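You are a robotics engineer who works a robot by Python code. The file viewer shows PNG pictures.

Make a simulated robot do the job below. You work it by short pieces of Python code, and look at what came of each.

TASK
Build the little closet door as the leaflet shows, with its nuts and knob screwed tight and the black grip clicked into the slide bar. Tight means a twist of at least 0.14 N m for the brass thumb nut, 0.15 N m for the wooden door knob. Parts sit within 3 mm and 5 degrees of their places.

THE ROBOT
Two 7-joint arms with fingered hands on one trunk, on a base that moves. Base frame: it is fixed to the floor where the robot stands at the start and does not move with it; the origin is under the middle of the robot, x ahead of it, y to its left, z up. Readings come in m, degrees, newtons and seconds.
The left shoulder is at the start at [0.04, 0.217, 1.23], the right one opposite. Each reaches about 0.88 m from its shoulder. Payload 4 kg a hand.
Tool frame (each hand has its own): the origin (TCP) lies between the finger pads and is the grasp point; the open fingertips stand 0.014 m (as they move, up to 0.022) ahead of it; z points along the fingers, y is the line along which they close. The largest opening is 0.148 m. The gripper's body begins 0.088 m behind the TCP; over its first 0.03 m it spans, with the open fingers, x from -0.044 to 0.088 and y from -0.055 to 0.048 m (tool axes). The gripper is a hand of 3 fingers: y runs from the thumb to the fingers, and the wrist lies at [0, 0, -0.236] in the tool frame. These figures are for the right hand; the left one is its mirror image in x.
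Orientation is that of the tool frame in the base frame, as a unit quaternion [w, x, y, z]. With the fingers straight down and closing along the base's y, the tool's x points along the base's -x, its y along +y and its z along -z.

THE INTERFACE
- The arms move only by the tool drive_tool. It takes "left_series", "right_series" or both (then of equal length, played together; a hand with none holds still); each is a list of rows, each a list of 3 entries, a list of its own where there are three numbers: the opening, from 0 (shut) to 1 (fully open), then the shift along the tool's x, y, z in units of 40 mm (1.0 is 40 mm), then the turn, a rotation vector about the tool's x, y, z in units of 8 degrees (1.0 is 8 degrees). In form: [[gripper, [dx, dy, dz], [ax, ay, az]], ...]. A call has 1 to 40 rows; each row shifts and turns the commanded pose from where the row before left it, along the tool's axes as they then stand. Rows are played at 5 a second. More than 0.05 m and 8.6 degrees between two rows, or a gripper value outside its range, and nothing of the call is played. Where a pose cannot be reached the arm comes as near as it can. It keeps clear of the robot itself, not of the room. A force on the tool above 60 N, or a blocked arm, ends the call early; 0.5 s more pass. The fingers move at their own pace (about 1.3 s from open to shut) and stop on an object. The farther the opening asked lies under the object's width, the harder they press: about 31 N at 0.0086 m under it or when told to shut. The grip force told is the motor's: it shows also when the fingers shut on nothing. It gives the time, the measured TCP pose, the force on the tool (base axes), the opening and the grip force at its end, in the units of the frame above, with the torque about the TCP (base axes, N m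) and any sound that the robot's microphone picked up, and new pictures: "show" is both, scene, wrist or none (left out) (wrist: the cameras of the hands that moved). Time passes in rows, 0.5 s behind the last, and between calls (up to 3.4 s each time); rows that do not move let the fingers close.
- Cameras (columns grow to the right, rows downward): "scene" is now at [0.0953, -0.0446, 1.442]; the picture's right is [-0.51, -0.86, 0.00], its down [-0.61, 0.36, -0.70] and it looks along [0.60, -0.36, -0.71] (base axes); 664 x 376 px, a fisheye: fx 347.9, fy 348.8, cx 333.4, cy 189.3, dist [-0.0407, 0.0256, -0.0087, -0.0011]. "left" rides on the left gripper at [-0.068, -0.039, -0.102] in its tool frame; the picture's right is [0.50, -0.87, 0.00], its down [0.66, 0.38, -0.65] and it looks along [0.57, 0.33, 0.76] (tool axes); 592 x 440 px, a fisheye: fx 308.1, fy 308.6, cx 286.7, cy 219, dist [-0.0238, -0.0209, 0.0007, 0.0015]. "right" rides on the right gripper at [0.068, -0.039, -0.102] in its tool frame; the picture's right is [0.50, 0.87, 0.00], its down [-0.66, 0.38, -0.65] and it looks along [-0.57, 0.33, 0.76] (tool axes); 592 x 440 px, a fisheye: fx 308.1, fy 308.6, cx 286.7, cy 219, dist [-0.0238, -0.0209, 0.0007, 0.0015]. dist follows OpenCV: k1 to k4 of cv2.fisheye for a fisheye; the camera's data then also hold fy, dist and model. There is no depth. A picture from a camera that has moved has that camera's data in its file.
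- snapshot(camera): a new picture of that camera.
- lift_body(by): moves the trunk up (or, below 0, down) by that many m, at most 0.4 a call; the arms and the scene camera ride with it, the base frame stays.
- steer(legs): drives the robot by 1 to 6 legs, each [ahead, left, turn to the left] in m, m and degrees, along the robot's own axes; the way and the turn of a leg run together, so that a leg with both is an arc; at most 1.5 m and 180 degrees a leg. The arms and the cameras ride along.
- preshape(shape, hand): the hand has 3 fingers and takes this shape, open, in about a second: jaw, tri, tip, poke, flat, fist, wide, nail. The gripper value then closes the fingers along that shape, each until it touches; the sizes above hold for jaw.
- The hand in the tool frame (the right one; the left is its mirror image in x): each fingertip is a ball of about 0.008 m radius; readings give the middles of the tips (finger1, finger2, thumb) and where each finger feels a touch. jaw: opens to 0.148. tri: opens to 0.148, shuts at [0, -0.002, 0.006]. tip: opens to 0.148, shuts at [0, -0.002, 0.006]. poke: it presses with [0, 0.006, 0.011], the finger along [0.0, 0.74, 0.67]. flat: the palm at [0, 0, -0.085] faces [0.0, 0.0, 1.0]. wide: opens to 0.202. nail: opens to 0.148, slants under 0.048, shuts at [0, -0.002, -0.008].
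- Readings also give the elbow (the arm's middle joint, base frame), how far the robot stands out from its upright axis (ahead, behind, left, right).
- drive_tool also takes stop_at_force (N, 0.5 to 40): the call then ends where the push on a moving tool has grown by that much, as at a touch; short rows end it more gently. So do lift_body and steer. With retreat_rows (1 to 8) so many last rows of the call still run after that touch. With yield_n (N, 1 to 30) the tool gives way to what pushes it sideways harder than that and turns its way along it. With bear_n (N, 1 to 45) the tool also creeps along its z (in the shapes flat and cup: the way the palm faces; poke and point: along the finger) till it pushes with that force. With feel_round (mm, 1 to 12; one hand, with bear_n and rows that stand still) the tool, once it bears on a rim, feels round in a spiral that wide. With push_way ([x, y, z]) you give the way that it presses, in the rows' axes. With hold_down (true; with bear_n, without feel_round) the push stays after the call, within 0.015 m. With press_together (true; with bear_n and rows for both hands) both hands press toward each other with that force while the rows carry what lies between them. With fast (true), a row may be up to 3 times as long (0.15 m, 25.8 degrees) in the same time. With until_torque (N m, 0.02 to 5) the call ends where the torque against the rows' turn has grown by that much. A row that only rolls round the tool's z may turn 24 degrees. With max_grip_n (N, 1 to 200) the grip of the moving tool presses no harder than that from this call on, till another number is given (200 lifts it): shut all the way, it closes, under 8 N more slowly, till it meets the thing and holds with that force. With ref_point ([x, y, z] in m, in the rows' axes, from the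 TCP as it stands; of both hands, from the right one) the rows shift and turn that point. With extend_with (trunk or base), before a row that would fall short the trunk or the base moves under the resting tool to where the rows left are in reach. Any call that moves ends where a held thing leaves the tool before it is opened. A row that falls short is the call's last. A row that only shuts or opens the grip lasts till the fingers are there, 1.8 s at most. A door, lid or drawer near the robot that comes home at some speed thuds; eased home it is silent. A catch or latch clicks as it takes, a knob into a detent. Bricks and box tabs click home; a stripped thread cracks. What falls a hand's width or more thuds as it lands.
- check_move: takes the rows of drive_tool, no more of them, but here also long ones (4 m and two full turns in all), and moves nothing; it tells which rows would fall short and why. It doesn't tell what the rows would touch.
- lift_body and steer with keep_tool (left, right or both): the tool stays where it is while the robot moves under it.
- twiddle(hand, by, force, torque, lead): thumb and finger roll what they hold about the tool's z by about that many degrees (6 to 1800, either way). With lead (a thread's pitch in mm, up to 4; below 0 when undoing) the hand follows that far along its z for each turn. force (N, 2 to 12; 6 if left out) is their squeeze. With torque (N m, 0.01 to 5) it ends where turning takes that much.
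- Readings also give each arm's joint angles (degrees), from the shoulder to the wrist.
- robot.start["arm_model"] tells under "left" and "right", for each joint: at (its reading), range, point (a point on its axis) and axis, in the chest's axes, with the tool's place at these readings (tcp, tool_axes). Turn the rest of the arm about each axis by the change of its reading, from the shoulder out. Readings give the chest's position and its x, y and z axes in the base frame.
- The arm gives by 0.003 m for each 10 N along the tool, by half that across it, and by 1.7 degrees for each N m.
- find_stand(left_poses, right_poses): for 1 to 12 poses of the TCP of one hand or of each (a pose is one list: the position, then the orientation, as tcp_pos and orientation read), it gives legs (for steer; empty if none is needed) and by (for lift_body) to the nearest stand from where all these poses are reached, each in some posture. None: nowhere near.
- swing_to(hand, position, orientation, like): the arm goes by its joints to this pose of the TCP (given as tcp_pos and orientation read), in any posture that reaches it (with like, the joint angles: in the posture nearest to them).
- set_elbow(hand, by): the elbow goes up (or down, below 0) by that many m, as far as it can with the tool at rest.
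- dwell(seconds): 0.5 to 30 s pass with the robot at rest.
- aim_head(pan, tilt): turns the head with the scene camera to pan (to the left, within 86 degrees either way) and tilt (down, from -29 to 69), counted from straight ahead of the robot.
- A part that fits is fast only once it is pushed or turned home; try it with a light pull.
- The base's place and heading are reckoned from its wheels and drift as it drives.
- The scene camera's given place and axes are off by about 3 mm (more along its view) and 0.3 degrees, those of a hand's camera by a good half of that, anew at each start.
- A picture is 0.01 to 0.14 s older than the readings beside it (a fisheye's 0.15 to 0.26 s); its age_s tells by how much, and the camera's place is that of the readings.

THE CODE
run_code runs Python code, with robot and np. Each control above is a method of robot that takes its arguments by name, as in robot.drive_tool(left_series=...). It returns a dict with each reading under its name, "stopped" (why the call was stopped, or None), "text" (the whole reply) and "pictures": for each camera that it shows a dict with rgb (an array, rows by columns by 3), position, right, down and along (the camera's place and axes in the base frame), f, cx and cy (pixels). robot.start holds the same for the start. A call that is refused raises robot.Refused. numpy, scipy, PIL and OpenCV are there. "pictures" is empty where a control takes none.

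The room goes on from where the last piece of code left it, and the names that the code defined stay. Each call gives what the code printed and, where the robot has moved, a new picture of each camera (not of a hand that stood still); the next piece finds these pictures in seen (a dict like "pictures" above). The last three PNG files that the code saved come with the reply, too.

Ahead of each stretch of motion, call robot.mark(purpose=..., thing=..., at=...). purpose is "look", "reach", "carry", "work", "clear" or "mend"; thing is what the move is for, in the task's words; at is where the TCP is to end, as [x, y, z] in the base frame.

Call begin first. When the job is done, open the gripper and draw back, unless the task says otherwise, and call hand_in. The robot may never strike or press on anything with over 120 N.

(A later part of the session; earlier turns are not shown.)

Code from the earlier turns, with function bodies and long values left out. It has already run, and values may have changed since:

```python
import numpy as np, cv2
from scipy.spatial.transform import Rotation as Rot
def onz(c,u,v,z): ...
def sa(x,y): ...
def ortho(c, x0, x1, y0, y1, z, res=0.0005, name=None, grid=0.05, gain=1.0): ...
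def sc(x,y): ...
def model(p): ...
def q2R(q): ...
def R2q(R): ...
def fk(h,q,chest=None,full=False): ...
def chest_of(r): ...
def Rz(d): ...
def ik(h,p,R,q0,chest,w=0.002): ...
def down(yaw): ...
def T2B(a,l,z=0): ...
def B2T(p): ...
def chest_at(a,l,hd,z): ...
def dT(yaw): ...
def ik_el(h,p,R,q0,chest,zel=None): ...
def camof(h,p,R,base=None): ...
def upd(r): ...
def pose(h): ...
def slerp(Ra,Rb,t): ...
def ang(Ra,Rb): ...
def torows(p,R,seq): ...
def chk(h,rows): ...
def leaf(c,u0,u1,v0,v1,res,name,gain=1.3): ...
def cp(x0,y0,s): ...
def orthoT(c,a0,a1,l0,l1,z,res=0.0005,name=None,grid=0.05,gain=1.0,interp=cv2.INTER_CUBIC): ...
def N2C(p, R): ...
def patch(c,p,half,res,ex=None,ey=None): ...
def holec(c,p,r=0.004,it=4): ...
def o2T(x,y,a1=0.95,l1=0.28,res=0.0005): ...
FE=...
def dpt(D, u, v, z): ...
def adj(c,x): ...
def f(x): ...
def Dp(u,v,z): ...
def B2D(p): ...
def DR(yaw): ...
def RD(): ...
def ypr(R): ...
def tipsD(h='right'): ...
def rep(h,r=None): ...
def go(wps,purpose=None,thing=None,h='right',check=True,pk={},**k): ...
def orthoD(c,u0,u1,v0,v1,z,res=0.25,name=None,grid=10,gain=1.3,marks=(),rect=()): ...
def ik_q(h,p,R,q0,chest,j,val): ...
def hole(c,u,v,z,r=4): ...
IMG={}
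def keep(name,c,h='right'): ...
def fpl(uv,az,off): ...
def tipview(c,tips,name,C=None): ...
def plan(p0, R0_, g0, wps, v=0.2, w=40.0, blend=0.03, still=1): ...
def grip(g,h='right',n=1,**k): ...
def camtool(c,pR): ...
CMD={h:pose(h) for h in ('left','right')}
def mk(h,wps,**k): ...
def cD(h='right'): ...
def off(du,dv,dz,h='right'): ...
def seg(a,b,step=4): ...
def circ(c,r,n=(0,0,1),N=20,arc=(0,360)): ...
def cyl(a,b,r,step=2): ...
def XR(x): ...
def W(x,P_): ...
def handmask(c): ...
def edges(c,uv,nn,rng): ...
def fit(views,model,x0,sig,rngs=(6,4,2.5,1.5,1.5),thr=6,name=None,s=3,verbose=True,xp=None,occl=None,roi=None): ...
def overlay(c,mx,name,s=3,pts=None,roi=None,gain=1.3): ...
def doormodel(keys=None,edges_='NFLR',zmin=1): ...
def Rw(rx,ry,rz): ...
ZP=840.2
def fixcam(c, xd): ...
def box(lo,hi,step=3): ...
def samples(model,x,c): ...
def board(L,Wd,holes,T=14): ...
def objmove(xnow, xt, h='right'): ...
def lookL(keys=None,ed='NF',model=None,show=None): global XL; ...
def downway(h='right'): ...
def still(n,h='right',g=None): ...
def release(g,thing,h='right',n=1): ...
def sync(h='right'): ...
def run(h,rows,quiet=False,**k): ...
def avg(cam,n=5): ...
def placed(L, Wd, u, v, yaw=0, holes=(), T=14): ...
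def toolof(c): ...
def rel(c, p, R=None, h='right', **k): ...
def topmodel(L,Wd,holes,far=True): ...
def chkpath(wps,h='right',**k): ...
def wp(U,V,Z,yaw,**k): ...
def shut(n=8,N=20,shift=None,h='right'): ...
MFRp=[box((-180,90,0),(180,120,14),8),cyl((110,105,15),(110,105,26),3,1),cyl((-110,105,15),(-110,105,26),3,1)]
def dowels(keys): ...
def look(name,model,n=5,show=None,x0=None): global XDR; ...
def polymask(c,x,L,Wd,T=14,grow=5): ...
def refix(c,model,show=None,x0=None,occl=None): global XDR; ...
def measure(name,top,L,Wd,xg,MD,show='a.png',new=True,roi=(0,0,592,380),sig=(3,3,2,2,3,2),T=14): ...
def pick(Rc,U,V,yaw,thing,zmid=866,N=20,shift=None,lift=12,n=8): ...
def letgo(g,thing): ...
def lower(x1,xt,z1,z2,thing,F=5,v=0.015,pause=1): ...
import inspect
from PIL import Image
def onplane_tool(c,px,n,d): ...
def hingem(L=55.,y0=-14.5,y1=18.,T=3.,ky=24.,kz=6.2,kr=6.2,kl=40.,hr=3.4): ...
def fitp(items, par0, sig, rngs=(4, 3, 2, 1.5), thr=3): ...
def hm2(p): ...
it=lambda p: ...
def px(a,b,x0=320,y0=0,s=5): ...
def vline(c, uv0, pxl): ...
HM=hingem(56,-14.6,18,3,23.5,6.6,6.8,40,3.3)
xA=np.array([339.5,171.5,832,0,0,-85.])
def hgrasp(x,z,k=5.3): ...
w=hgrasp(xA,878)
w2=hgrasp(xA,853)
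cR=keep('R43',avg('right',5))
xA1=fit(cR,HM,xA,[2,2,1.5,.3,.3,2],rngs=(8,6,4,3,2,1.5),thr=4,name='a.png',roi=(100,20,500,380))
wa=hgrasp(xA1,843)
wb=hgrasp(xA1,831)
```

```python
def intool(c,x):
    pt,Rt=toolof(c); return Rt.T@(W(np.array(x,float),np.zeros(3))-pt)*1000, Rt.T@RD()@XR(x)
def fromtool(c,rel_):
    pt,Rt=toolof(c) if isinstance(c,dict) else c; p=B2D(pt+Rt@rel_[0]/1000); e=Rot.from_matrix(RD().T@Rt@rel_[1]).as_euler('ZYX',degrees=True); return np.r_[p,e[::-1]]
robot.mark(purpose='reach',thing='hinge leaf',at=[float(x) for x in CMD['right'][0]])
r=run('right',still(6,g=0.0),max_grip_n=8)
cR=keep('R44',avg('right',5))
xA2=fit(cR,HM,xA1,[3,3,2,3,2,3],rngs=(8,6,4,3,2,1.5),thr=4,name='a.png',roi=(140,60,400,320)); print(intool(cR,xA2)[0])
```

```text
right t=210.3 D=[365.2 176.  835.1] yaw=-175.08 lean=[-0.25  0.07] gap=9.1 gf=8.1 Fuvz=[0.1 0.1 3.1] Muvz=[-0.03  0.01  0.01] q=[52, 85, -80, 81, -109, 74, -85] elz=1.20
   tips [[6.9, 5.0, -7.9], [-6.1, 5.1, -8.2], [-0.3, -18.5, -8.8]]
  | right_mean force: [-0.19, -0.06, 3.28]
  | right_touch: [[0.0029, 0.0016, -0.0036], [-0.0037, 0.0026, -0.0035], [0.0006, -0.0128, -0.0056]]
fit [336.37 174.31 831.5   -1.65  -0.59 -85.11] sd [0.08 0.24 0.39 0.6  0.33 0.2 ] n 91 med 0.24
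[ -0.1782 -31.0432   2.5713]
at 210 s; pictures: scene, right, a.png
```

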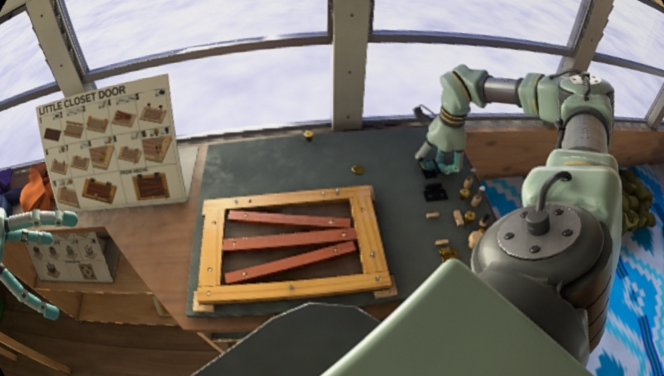

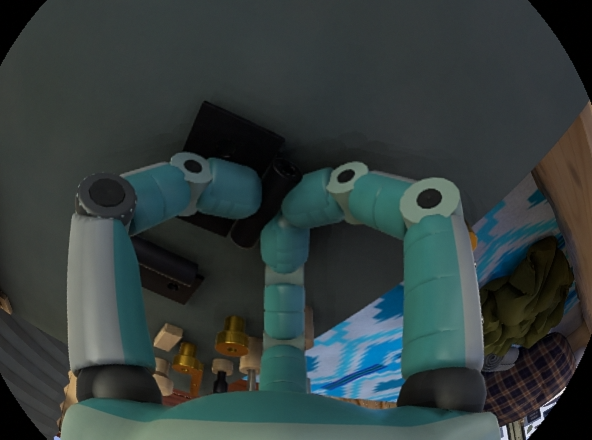

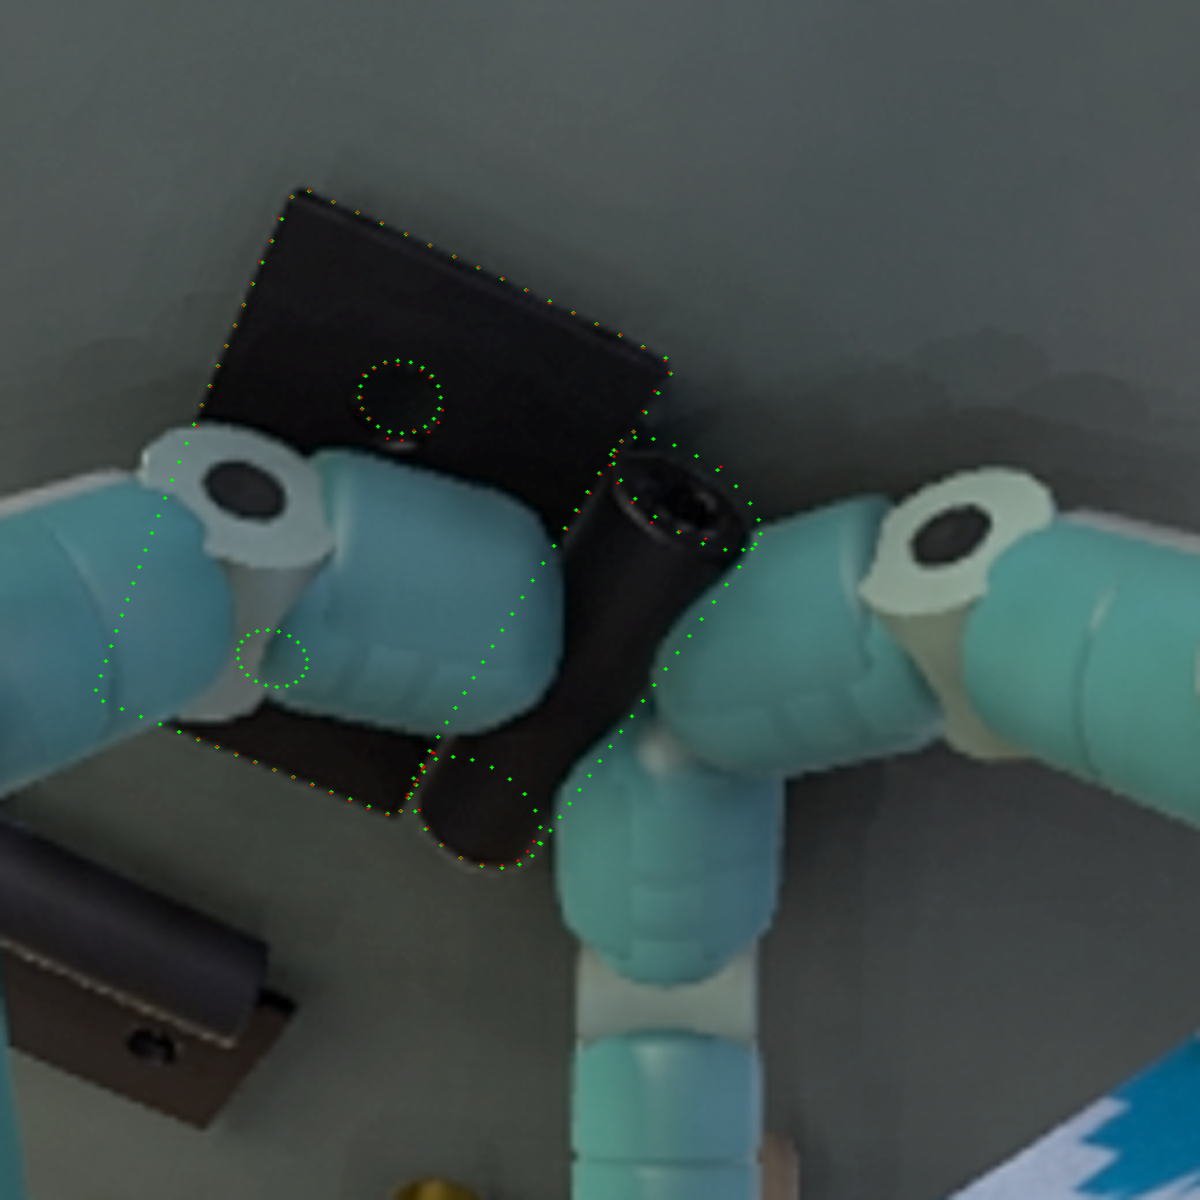

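```python
RELA=intool(cR,xA2)
r=go([dict(p=off(0,0,16),v=0.03)],'carry','hinge leaf',pk=dict(still=2))
cR=keep('R45',avg('right',5))
xA3=fit(cR,HM,fromtool(cR,RELA),[3,3,2,6,2,3],rngs=(8,6,4,3,2,1.5),thr=4,name='a.png',roi=(140,60,400,320)); print(intool(cR,xA3)[0])
```

```text
right t=211.6 D=[366.5 177.2 849.4] yaw=-175.08 lean=[-0.11 -0.02] gap=8.3 gf=8.4 Fuvz=[ 0.1 -0.7 -0.9] Muvz=[ 0.05  0.   -0.01] q=[54, 86, -79, 82, -110, 76, -85] elz=1.21
   tips [[6.9, 5.0, -7.9], [-6.1, 5.1, -8.2], [0.0, -18.1, -8.0]]
  | right_mean force: [-0.4, -0.33, -0.42]
  | right_touch: [[0.0033, 0.0022, -0.0028], -, [0.0008, -0.013, -0.0061]]
fit [337.61 173.01 843.3   -0.9    1.89 -84.22] sd [0.08 0.22 0.34 0.56 0.29 0.19] n 100 med 0.38
[ -1.5433 -31.0209   4.1192]
at 212 s; pictures: scene, right, a.png
```

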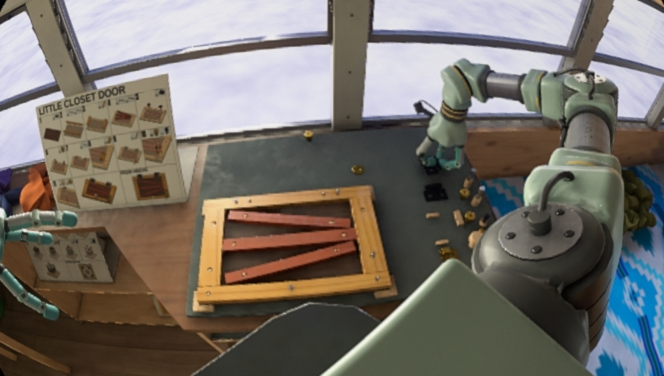

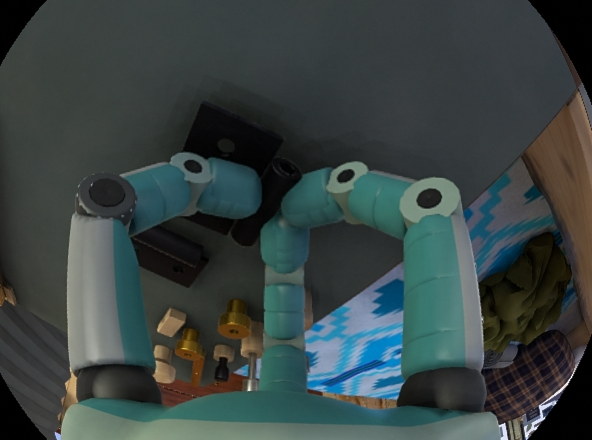

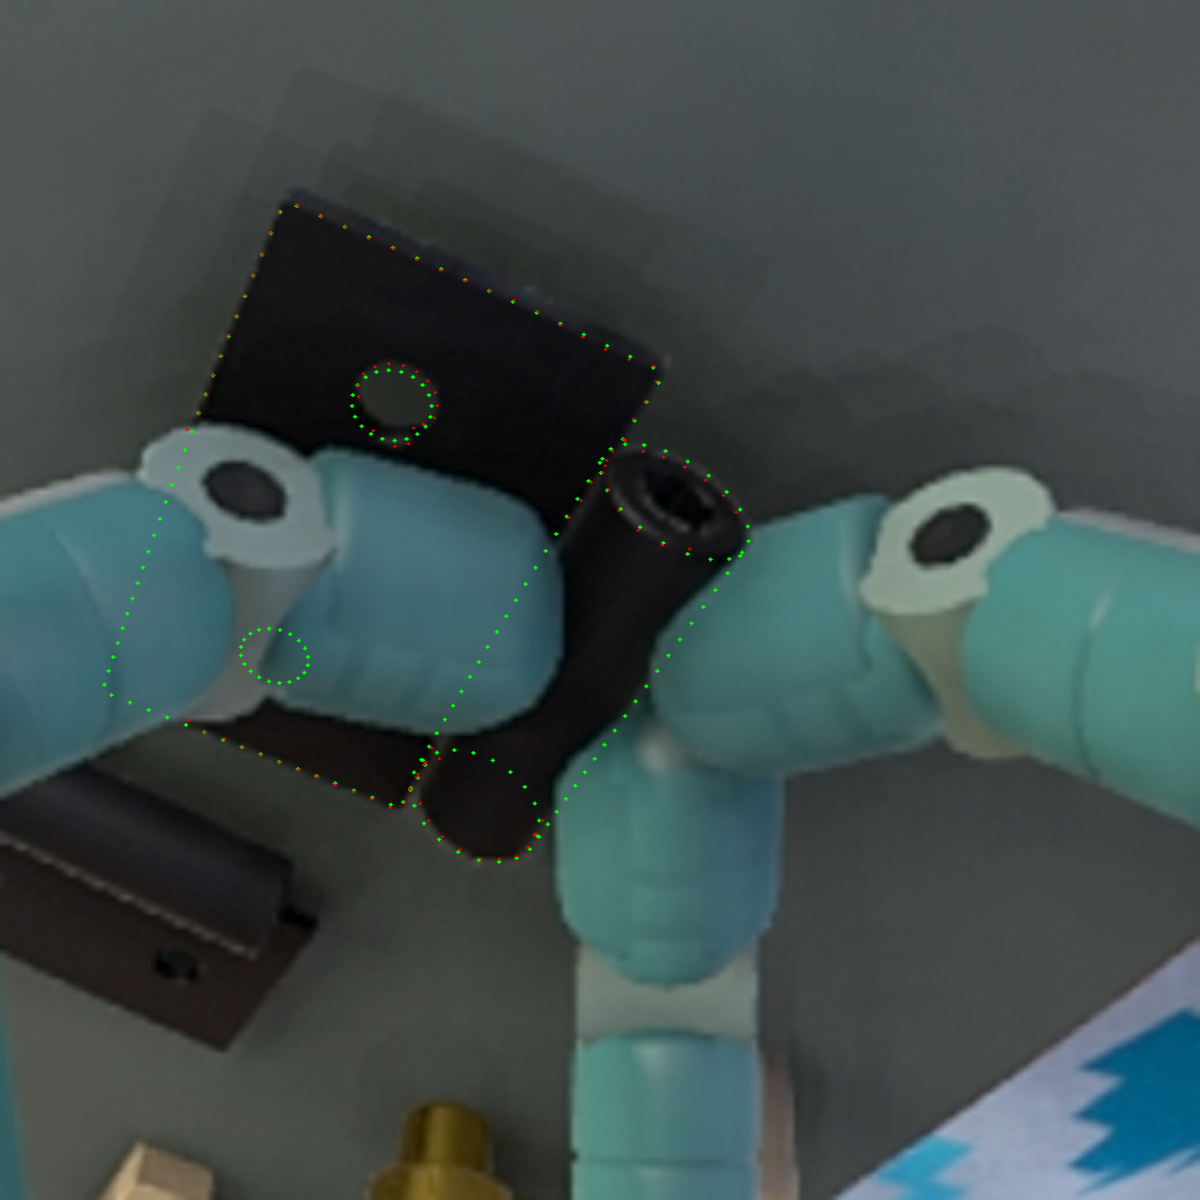

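```python
def hingem(L=56.,y0=-14.6,y1=18.,T=3.,ky=23.5,kz=6.7,kr=6.7,kl=40.,hr=3.3,side=-1):
    # side: the end that faces the camera
    s=side
    return [seg((-L/2,y0,T),(L/2,y0,T),2),seg((s*L/2,y0,0),(s*L/2,y1,0),2),seg((s*L/2,y0,T),(s*L/2,y1,T),2),seg((-s*L/2,y0,T),(-s*L/2,y1,T),2),
            seg((kl/2+2,y1,T),(L/2,y1,T),1),seg((-kl/2-2,y1,T),(-L/2,y1,T),1),
            circ((s*15,0,T),hr),cyl((-kl/2,ky,kz),(kl/2,ky,kz),kr),circ((kl/2,ky,kz),kr,(1,0,0)),circ((-kl/2,ky,kz),kr,(1,0,0))]
HH=hingem()
for nm,x in (('R44',xA2),('R45',xA3)):
    c=IMG[nm][0]; xx=fit(c,HH,x,[3,3,2,6,2,3],rngs=(3,2,1.5),thr=4); print(intool(c,xx)[0])
RELA=intool(c,xx)
print(FE); print(len(MFRp),MFRp[:8]); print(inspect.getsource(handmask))
r=go([dict(p=off(-15,0,50),v=0.1),wp(150,160,902,230),wp(-95,165,897,270),wp(-95,162,884,270,v=0.05)],'carry','hinge leaf',pk=dict(v=0.2,blend=0.02,still=3),max_grip_n=10)
cR=keep('R46',avg('right',5))
xh=fit(cR,HH,fromtool(cR,RELA),[3,3,2,6,2,3],rngs=(6,4,3,2,1.5),thr=4); print(intool(cR,xh)[0])
overlay(cR,[(HH,xh),(MFRp,[0,0,ZP,0,0,0])],'a.png',roi=(0,0,420,380))
```

```text
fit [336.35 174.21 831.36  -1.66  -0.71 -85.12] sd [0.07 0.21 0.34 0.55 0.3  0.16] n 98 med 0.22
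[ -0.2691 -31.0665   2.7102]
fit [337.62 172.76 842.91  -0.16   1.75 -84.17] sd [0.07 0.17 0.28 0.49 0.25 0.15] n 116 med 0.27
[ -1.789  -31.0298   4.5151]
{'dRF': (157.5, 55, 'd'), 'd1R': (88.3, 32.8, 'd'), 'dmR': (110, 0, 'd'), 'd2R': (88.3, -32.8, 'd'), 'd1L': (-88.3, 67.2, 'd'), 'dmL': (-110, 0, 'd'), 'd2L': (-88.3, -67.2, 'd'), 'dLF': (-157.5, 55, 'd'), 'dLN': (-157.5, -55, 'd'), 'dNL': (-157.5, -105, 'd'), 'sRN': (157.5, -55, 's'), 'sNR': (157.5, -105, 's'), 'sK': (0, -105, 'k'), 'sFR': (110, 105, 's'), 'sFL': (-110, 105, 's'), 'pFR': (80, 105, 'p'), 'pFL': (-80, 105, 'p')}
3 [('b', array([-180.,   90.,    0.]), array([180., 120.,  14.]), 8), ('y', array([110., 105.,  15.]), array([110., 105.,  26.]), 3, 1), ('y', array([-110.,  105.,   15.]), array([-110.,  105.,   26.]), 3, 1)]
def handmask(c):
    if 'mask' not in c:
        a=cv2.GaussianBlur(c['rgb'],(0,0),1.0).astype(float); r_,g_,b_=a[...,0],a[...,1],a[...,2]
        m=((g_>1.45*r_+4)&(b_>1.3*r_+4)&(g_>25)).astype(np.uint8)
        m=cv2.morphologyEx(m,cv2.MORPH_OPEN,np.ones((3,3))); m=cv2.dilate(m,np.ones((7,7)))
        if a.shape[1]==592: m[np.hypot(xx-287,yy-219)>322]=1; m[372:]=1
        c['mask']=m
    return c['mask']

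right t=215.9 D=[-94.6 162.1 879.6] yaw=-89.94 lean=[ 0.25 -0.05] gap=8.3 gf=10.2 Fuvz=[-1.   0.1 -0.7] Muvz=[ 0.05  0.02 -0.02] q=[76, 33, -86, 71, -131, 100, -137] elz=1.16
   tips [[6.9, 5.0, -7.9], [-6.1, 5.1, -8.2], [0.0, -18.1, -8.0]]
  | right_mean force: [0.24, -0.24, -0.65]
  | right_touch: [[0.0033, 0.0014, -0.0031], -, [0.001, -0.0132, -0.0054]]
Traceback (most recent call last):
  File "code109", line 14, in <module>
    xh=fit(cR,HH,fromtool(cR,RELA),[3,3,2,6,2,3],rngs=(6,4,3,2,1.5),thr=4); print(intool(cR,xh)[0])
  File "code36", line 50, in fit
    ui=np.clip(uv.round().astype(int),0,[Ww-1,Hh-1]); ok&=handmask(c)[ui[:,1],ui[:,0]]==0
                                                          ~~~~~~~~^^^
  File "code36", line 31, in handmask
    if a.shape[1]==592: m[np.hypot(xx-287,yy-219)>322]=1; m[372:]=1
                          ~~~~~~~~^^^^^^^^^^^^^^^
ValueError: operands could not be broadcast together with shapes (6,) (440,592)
at 216 s; pictures: scene, right
```

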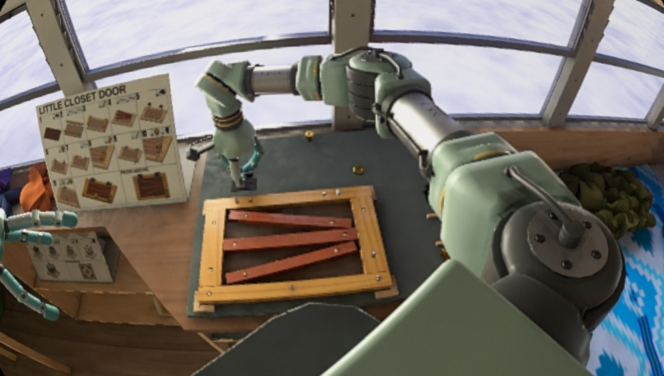

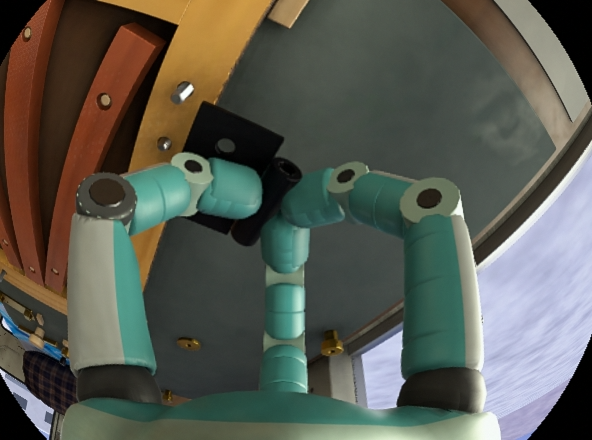

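```python
def handmask(c):
    if 'mask' not in c:
        a=cv2.GaussianBlur(c['rgb'],(0,0),1.0).astype(float); r_,g_,b_=a[...,0],a[...,1],a[...,2]
        m=((g_>1.45*r_+4)&(b_>1.3*r_+4)&(g_>25)).astype(np.uint8)
        m=cv2.morphologyEx(m,cv2.MORPH_OPEN,np.ones((3,3))); m=cv2.dilate(m,np.ones((7,7)))
        if a.shape[1]==592:
            Y_,X_=np.mgrid[:440,:592]; m[np.hypot(X_-287,Y_-219)>322]=1; m[372:]=1
        c['mask']=m
    return c['mask']
yy,xx=np.mgrid[:440,:592]
cR=keep('R46',avg('right',8))
xh=fit(cR,HH,fromtool(cR,RELA),[3,3,2,6,2,3],rngs=(6,4,3,2,1.5),thr=4); print(intool(cR,xh)[0],B2D(toolof(cR)[0]),cD())
overlay(cR,[(HH,xh),(MFRp,[0,0,ZP,0,0,0])],'a.png',roi=(0,0,420,380))
Image.fromarray(np.clip(cv2.resize(cR['rgb'][60:180,130:250],None,fx=10,fy=10,interpolation=cv2.INTER_CUBIC)*1.2,0,255).astype(np.uint8)).save('b.png')
```

```text
fit [-92.55 131.18 876.64  -0.38   0.86   0.8 ] sd [0.19 0.06 0.29 0.52 0.25 0.14] n 107 med 0.25
[ -0.3749 -31.1104   3.7718] [-93.0019 162.2846 880.4324] [-94.8363 162.0512 882.24  ]
at 216 s; pictures: a.png, b.png
```

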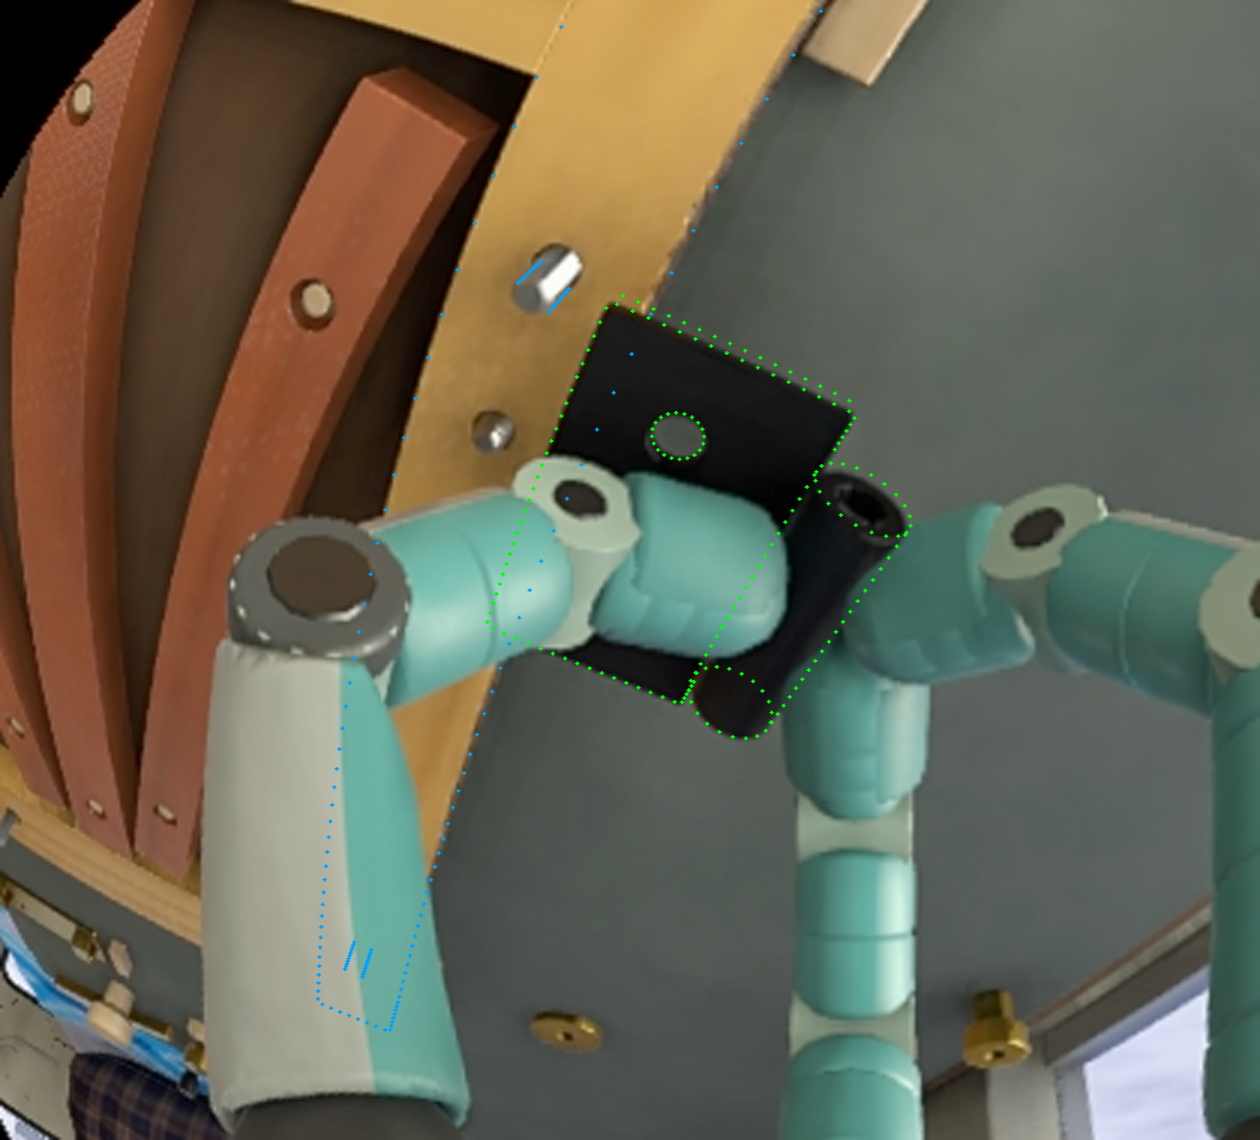

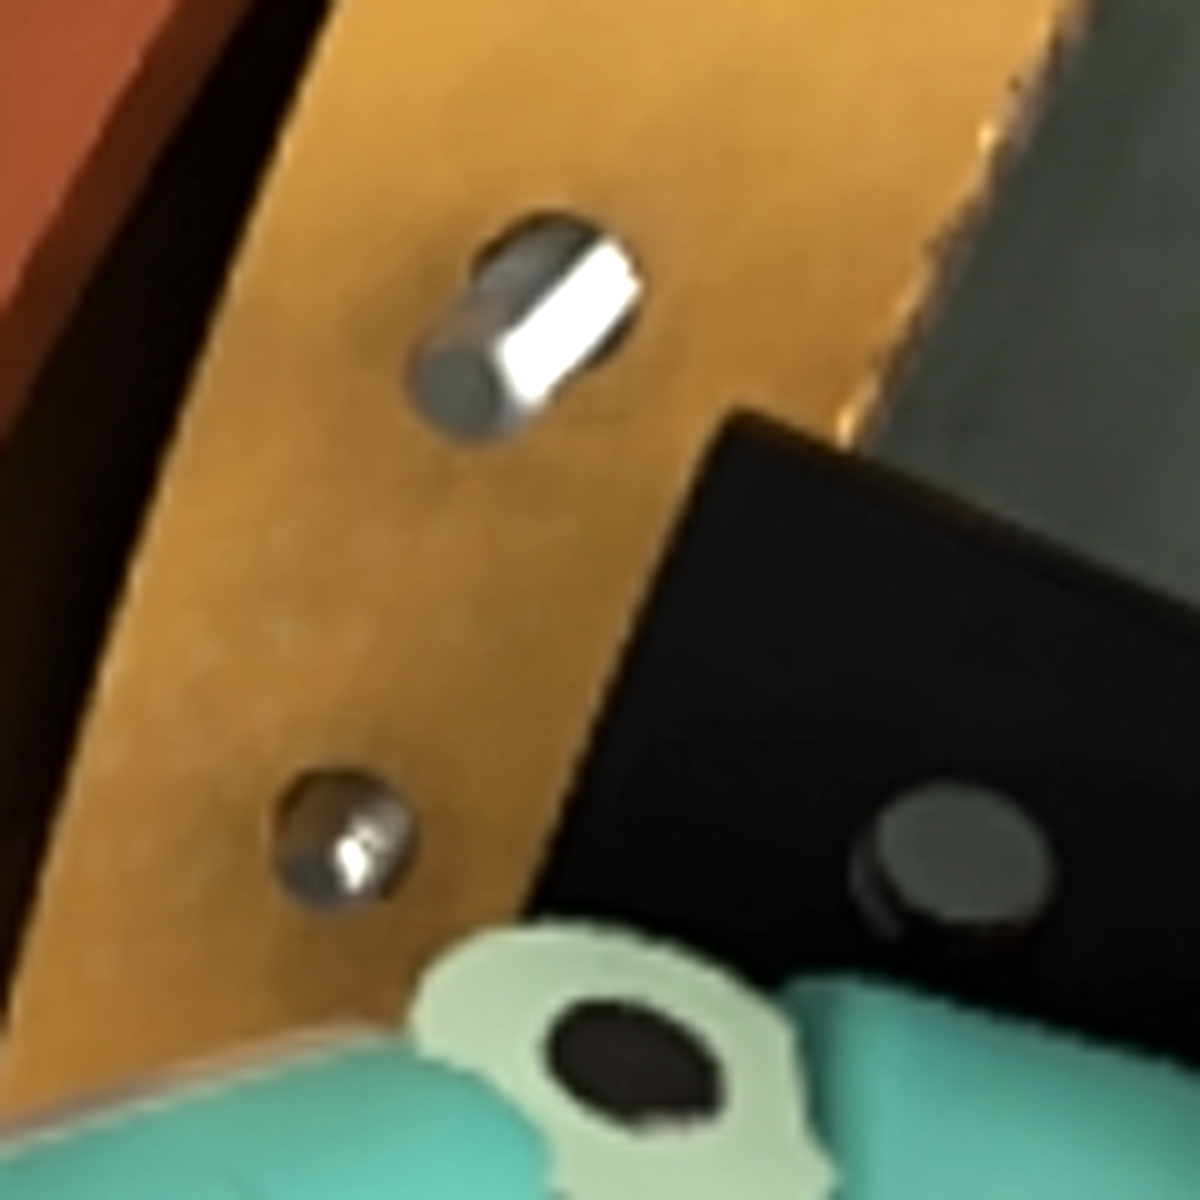

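```python
def arc(cx,cy,z,r,a0,a1,n=7):
    A=np.radians(np.linspace(a0,a1,n+1)); P_=np.c_[cx+r*np.cos(A),cy+r*np.sin(A),np.full(n+1,z)]
    return [seg(P_[i],P_[i+1],0.7) for i in range(n)]
def hingem(L=56.,y0=-14.6,y1=18.,T=3.,ky=23.5,kz=6.7,kr=6.7,kl=40.,hr=3.7):
    return [seg((-L/2,y0,T),(L/2,y0,T),2),seg((-L/2,y0,0),(-L/2,y1,0),1.5),seg((L/2,y0,T),(L/2,y1,T),1.5),
            seg((kl/2+3,y1,T),(L/2,y1,T),1),seg((-kl/2-2,y1,T),(-L/2,y1,T),1),
            cyl((-kl/2,ky,kz),(kl/2,ky,kz),kr),circ((kl/2,ky,kz),kr,(1,0,0)),circ((-kl/2,ky,kz),kr,(1,0,0))]+arc(-15,0,T,hr,125,255)+arc(-15,0,0,hr,-55,75)
HH=hingem()
for nm in ('R44','R45','R46'):
    c=IMG[nm][0]; x_=fit(c,HH,fromtool(c,(np.array([-.8,-31.3,3.3]),RELA[1])),[3,3,2,6,2,3],rngs=(3,2,1.5,1.5),thr=4); print(intool(c,x_)[0])
xh=x_
def studm(u,v,z0=15,z1=26): return [cyl((u,v,z0),(u,v,z1),2.9,1)]
MFL=[seg((-175,90,14),(-70,90,14),3),seg((-160,120,14),(-110,120,14),3),seg((-30,120,14),(30,120,14),5),circ((-80,105,14),3.4),circ((-110,105,14),4.0)]+studm(-110,105)
overlay(cR,[(HH,xh),(MFL,[0,0,ZP,0,0,0])],'a.png',roi=(120,50,320,260))
P=lambda a,b:px(a,b,130,60,10)
print('rail hole',B2D(onz(cR,*P(557,290),.8542)),'pin base',B2D(onz(cR,*P(343,838),.8542)))
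for z in(.866,.868,.870): print('tip',B2D(onz(cR,*P(460,385),z)))
for z in(.857,.859,.861): print('apex',B2D(onz(cR,*P(352,858),z)))
```

```text
fit [336.53 173.04 830.74  -0.57   0.76 -84.73] sd [0.07 0.2  0.34 0.5  0.29 0.17] n 114 med 0.14
[ -1.4567 -30.9867   3.3282]
fit [337.67 172.78 842.9    0.2    1.71 -84.14] sd [0.07 0.17 0.27 0.46 0.24 0.16] n 120 med 0.22
[ -1.781  -30.9815   4.5234]
fit [-91.36 131.33 876.     0.24   2.22   1.18] sd [0.16 0.06 0.25 0.44 0.23 0.14] n 122 med 0.19
[ -1.5669 -30.9622   4.417 ]
rail hole [-110.6935  104.6223  854.2   ] pin base [-80.1473 104.6602 854.2   ]
tip [-110.1268  104.266   866.    ]
tip [-111.0591  104.6257  868.    ]
tip [-111.9915  104.9855  870.    ]
apex [-81.1633 105.8696 857.    ]
apex [-82.4962 106.1773 859.    ]
apex [-83.829  106.4849 861.    ]
at 216 s; pictures: a.png
```

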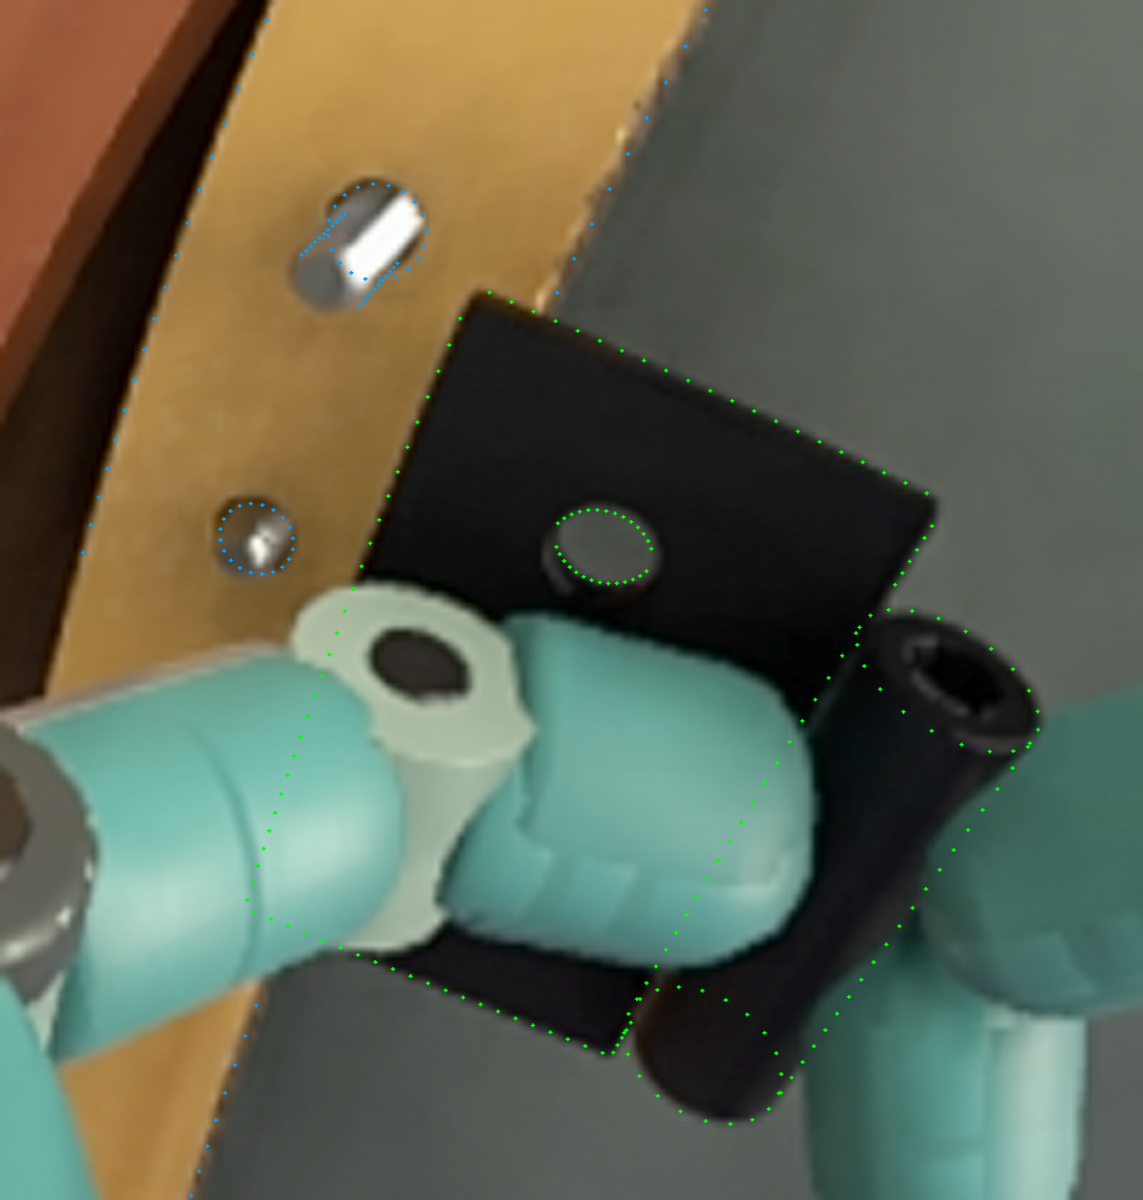

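```python
RELA=intool(cR,xh)
HH=hingem(hr=3.9)
xt=np.array([-95.4,104.6,871.5,0,0,0])
w=objmove(xh,xt); w['v']=0.05
r=go([w],'carry','hinge leaf',pk=dict(still=3))
cR=keep('R47',avg('right',8))
xh=fit(cR,HH,fromtool(cR,RELA),[3,3,2,6,2,3],rngs=(3,2,1.5),thr=4); print(intool(cR,xh)[0])
MFL=[seg((-175,90,14),(-125,90,14),3),seg((-178,120,14),(-125,120,14),3),seg((-30,120,14),(30,120,14),5),seg((-135,40,14),(-135,88,14),3)]
overlay(cR,[(HH,xh),(MFL+studm(-110,105)+[circ((-110,105,27.3),2.1)],[0,0,ZP,0,0,0])],'a.png',roi=(120,20,340,260))
Image.fromarray(np.clip(cv2.resize(cR['rgb'][90:190,180:280],None,fx=12,fy=12,interpolation=cv2.INTER_CUBIC)*1.4,0,255).astype(np.uint8)).save('b.png')
```

```text
right t=217.3 D=[-98.9 134.5 875.6] yaw=-90.98 lean=[ 2.22 -0.12] gap=8.3 gf=10.3 Fuvz=[-0.2  0.2 -0.4] Muvz=[ 0.01  0.03 -0.01] q=[76, 32, -88, 76, -132, 102, -132] elz=1.16
   tips [[6.9, 5.0, -7.9], [-6.1, 5.1, -8.2], [0.0, -18.1, -8.0]]
  | right_mean force: [0.03, 0.3, -1.11]
  | right_touch: [[0.0031, 0.002, -0.0033], -, [0.0011, -0.013, -0.0053]]
fit [-96.78 105.01 873.24   0.18   0.75   0.25] sd [0.18 0.07 0.27 0.47 0.25 0.15] n 119 med 0.19
[ -1.1877 -31.1484   3.8638]
at 217 s; pictures: scene, right, a.png, b.png
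```

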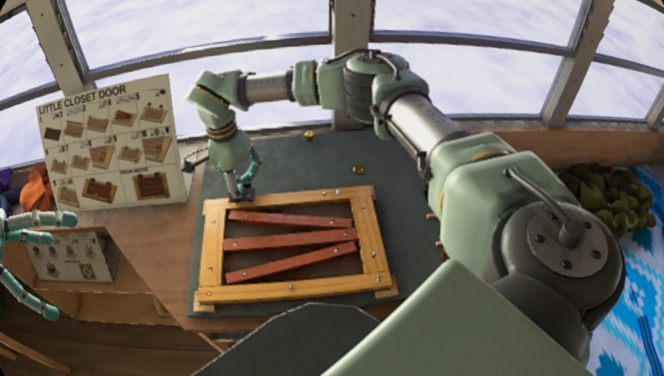

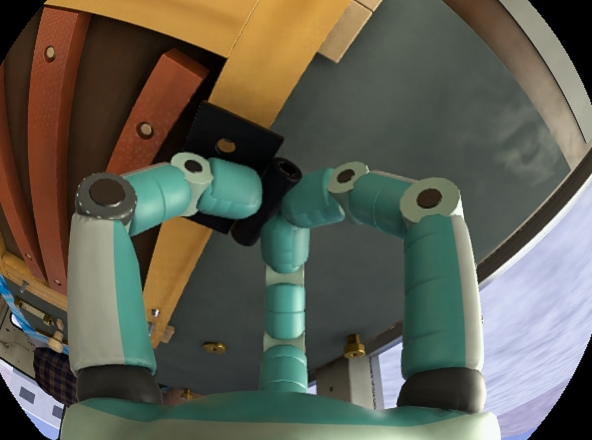

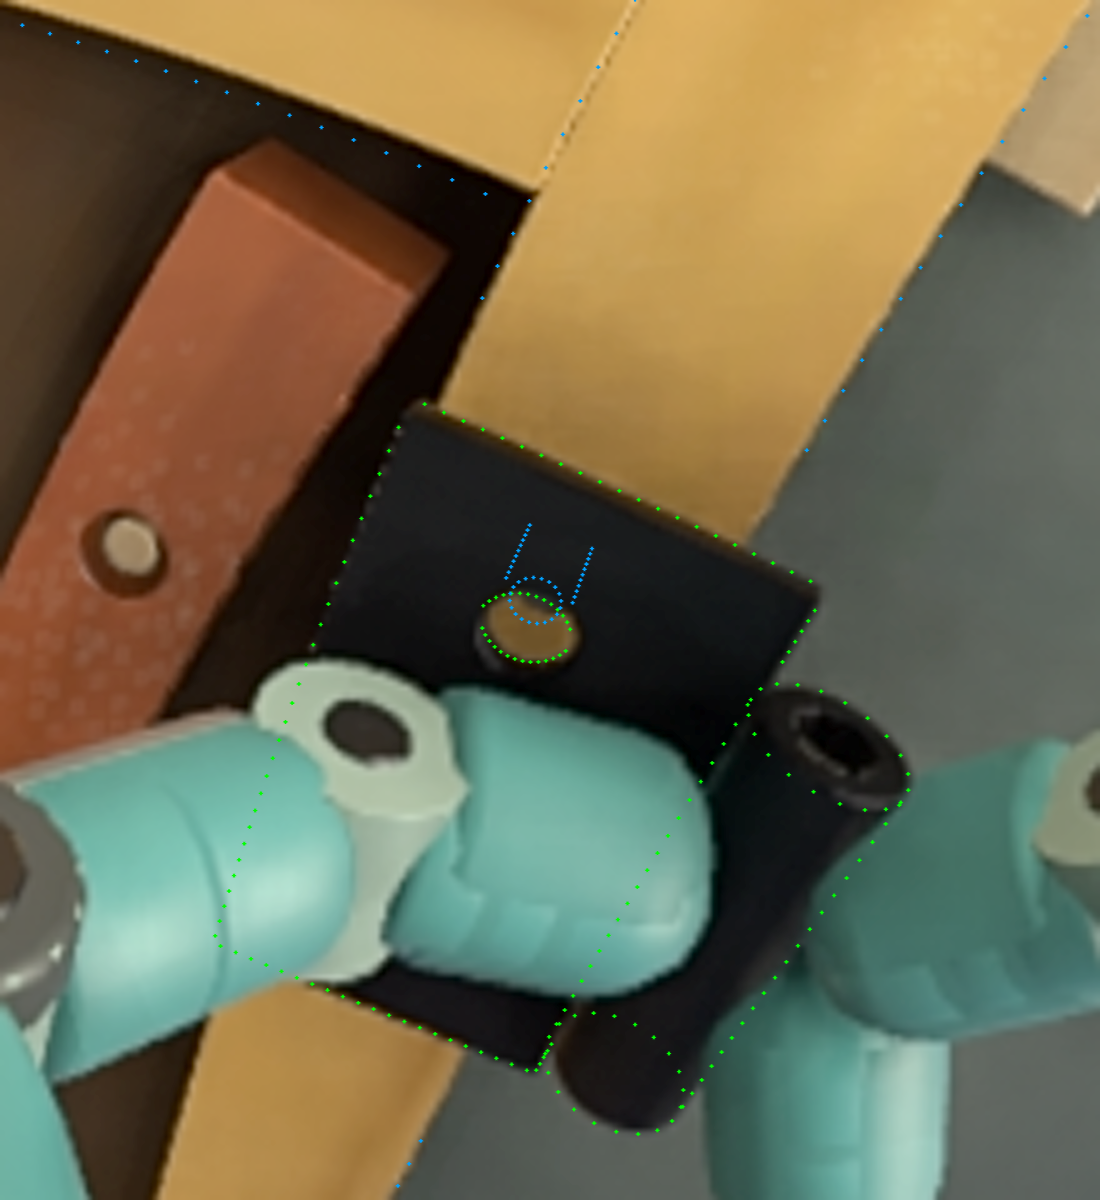

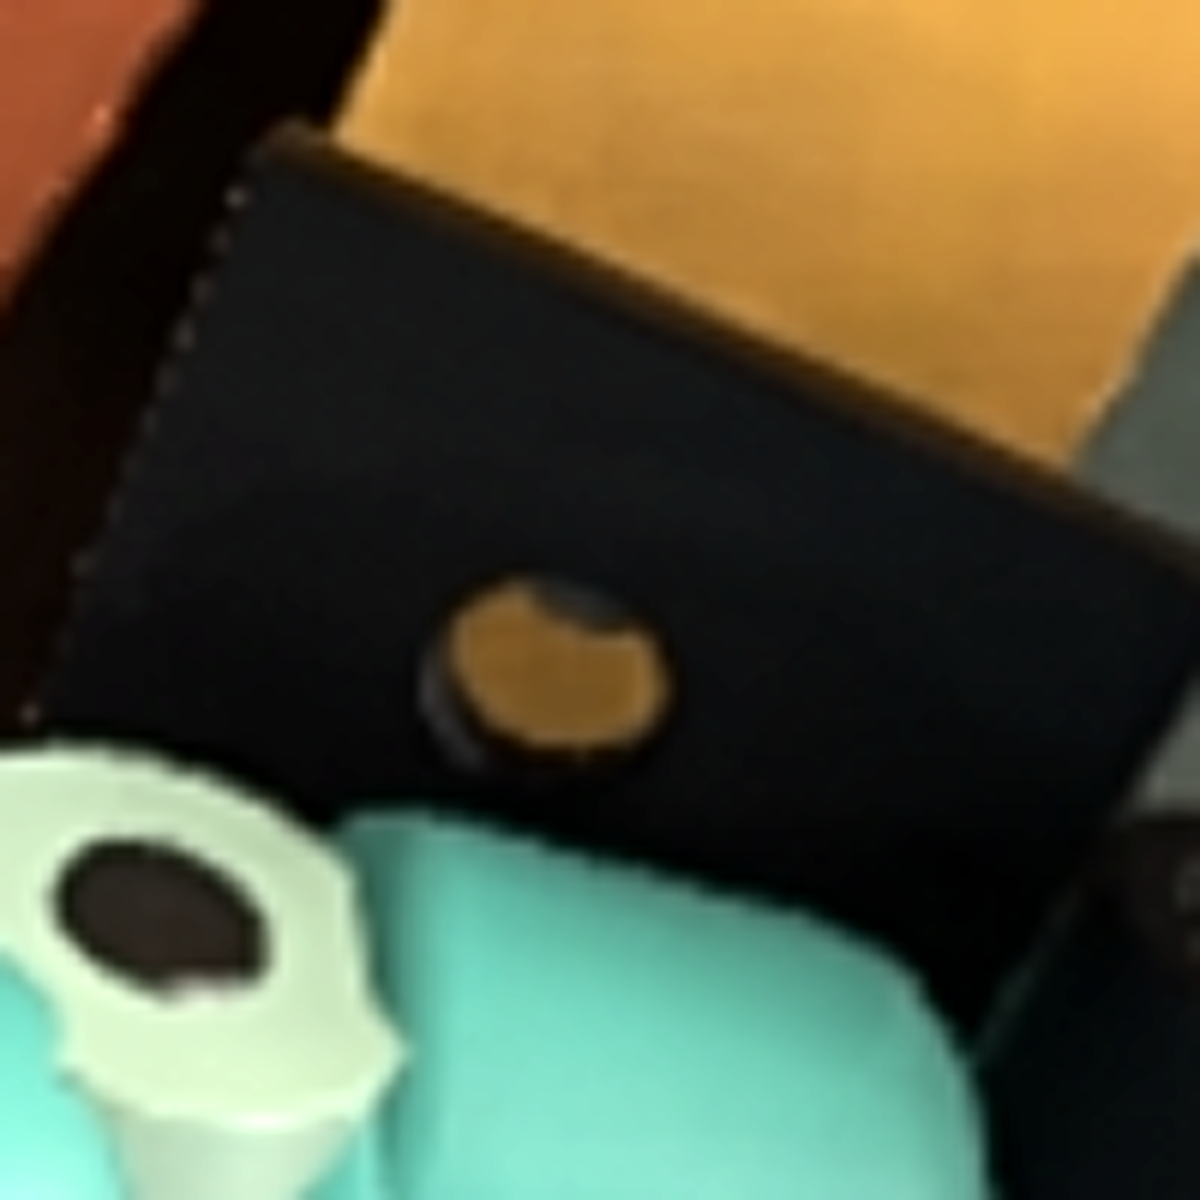

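```python
MT=[seg((-172,90,14),(-128,90,14),2),seg((-178,120,14),(-128,120,14),2),seg((-20,120,14),(30,120,14),5),seg((-135,55,14),(-135,88,14),2),circ((-88.3,67.2,14),2.6),circ((-110,0,14),2.6)]
sg=[3,3,1.0,.1,.1,.15]
x46=fit(IMG['R46'][0],MT,[-.5,-.4,ZP,0,0,0],sg,rngs=(4,3,2,1.5),name='a.png',roi=(0,0,400,300))
x47=fit(cR,MT,[-2,-.4,ZP,0,0,0],sg,rngs=(4,3,2,1.5),name='b.png',roi=(0,0,400,300))
def transfer(p,xa,xb): return B2D(W(xb,XR(xa).T@(np.array(p,float)-xa[:3])))
for p_ in ([-110.7,104.6,854.2],[-80.2,104.7,854.2]): print(transfer(p_,x46,x47))
```

```text
fit [ -0.87  -0.28 839.6   -0.02  -0.    -0.01] sd [0.12 0.13 0.25 0.09 0.1  0.06] n 84 med 0.22
fit [ -1.2    0.16 839.27  -0.05  -0.03   0.14] sd [0.1  0.12 0.23 0.09 0.1  0.05] n 107 med 0.21
[-111.319   104.7723  853.7418]
[-80.8193 104.9512 853.7591]
at 217 s; pictures: a.png, b.png
```

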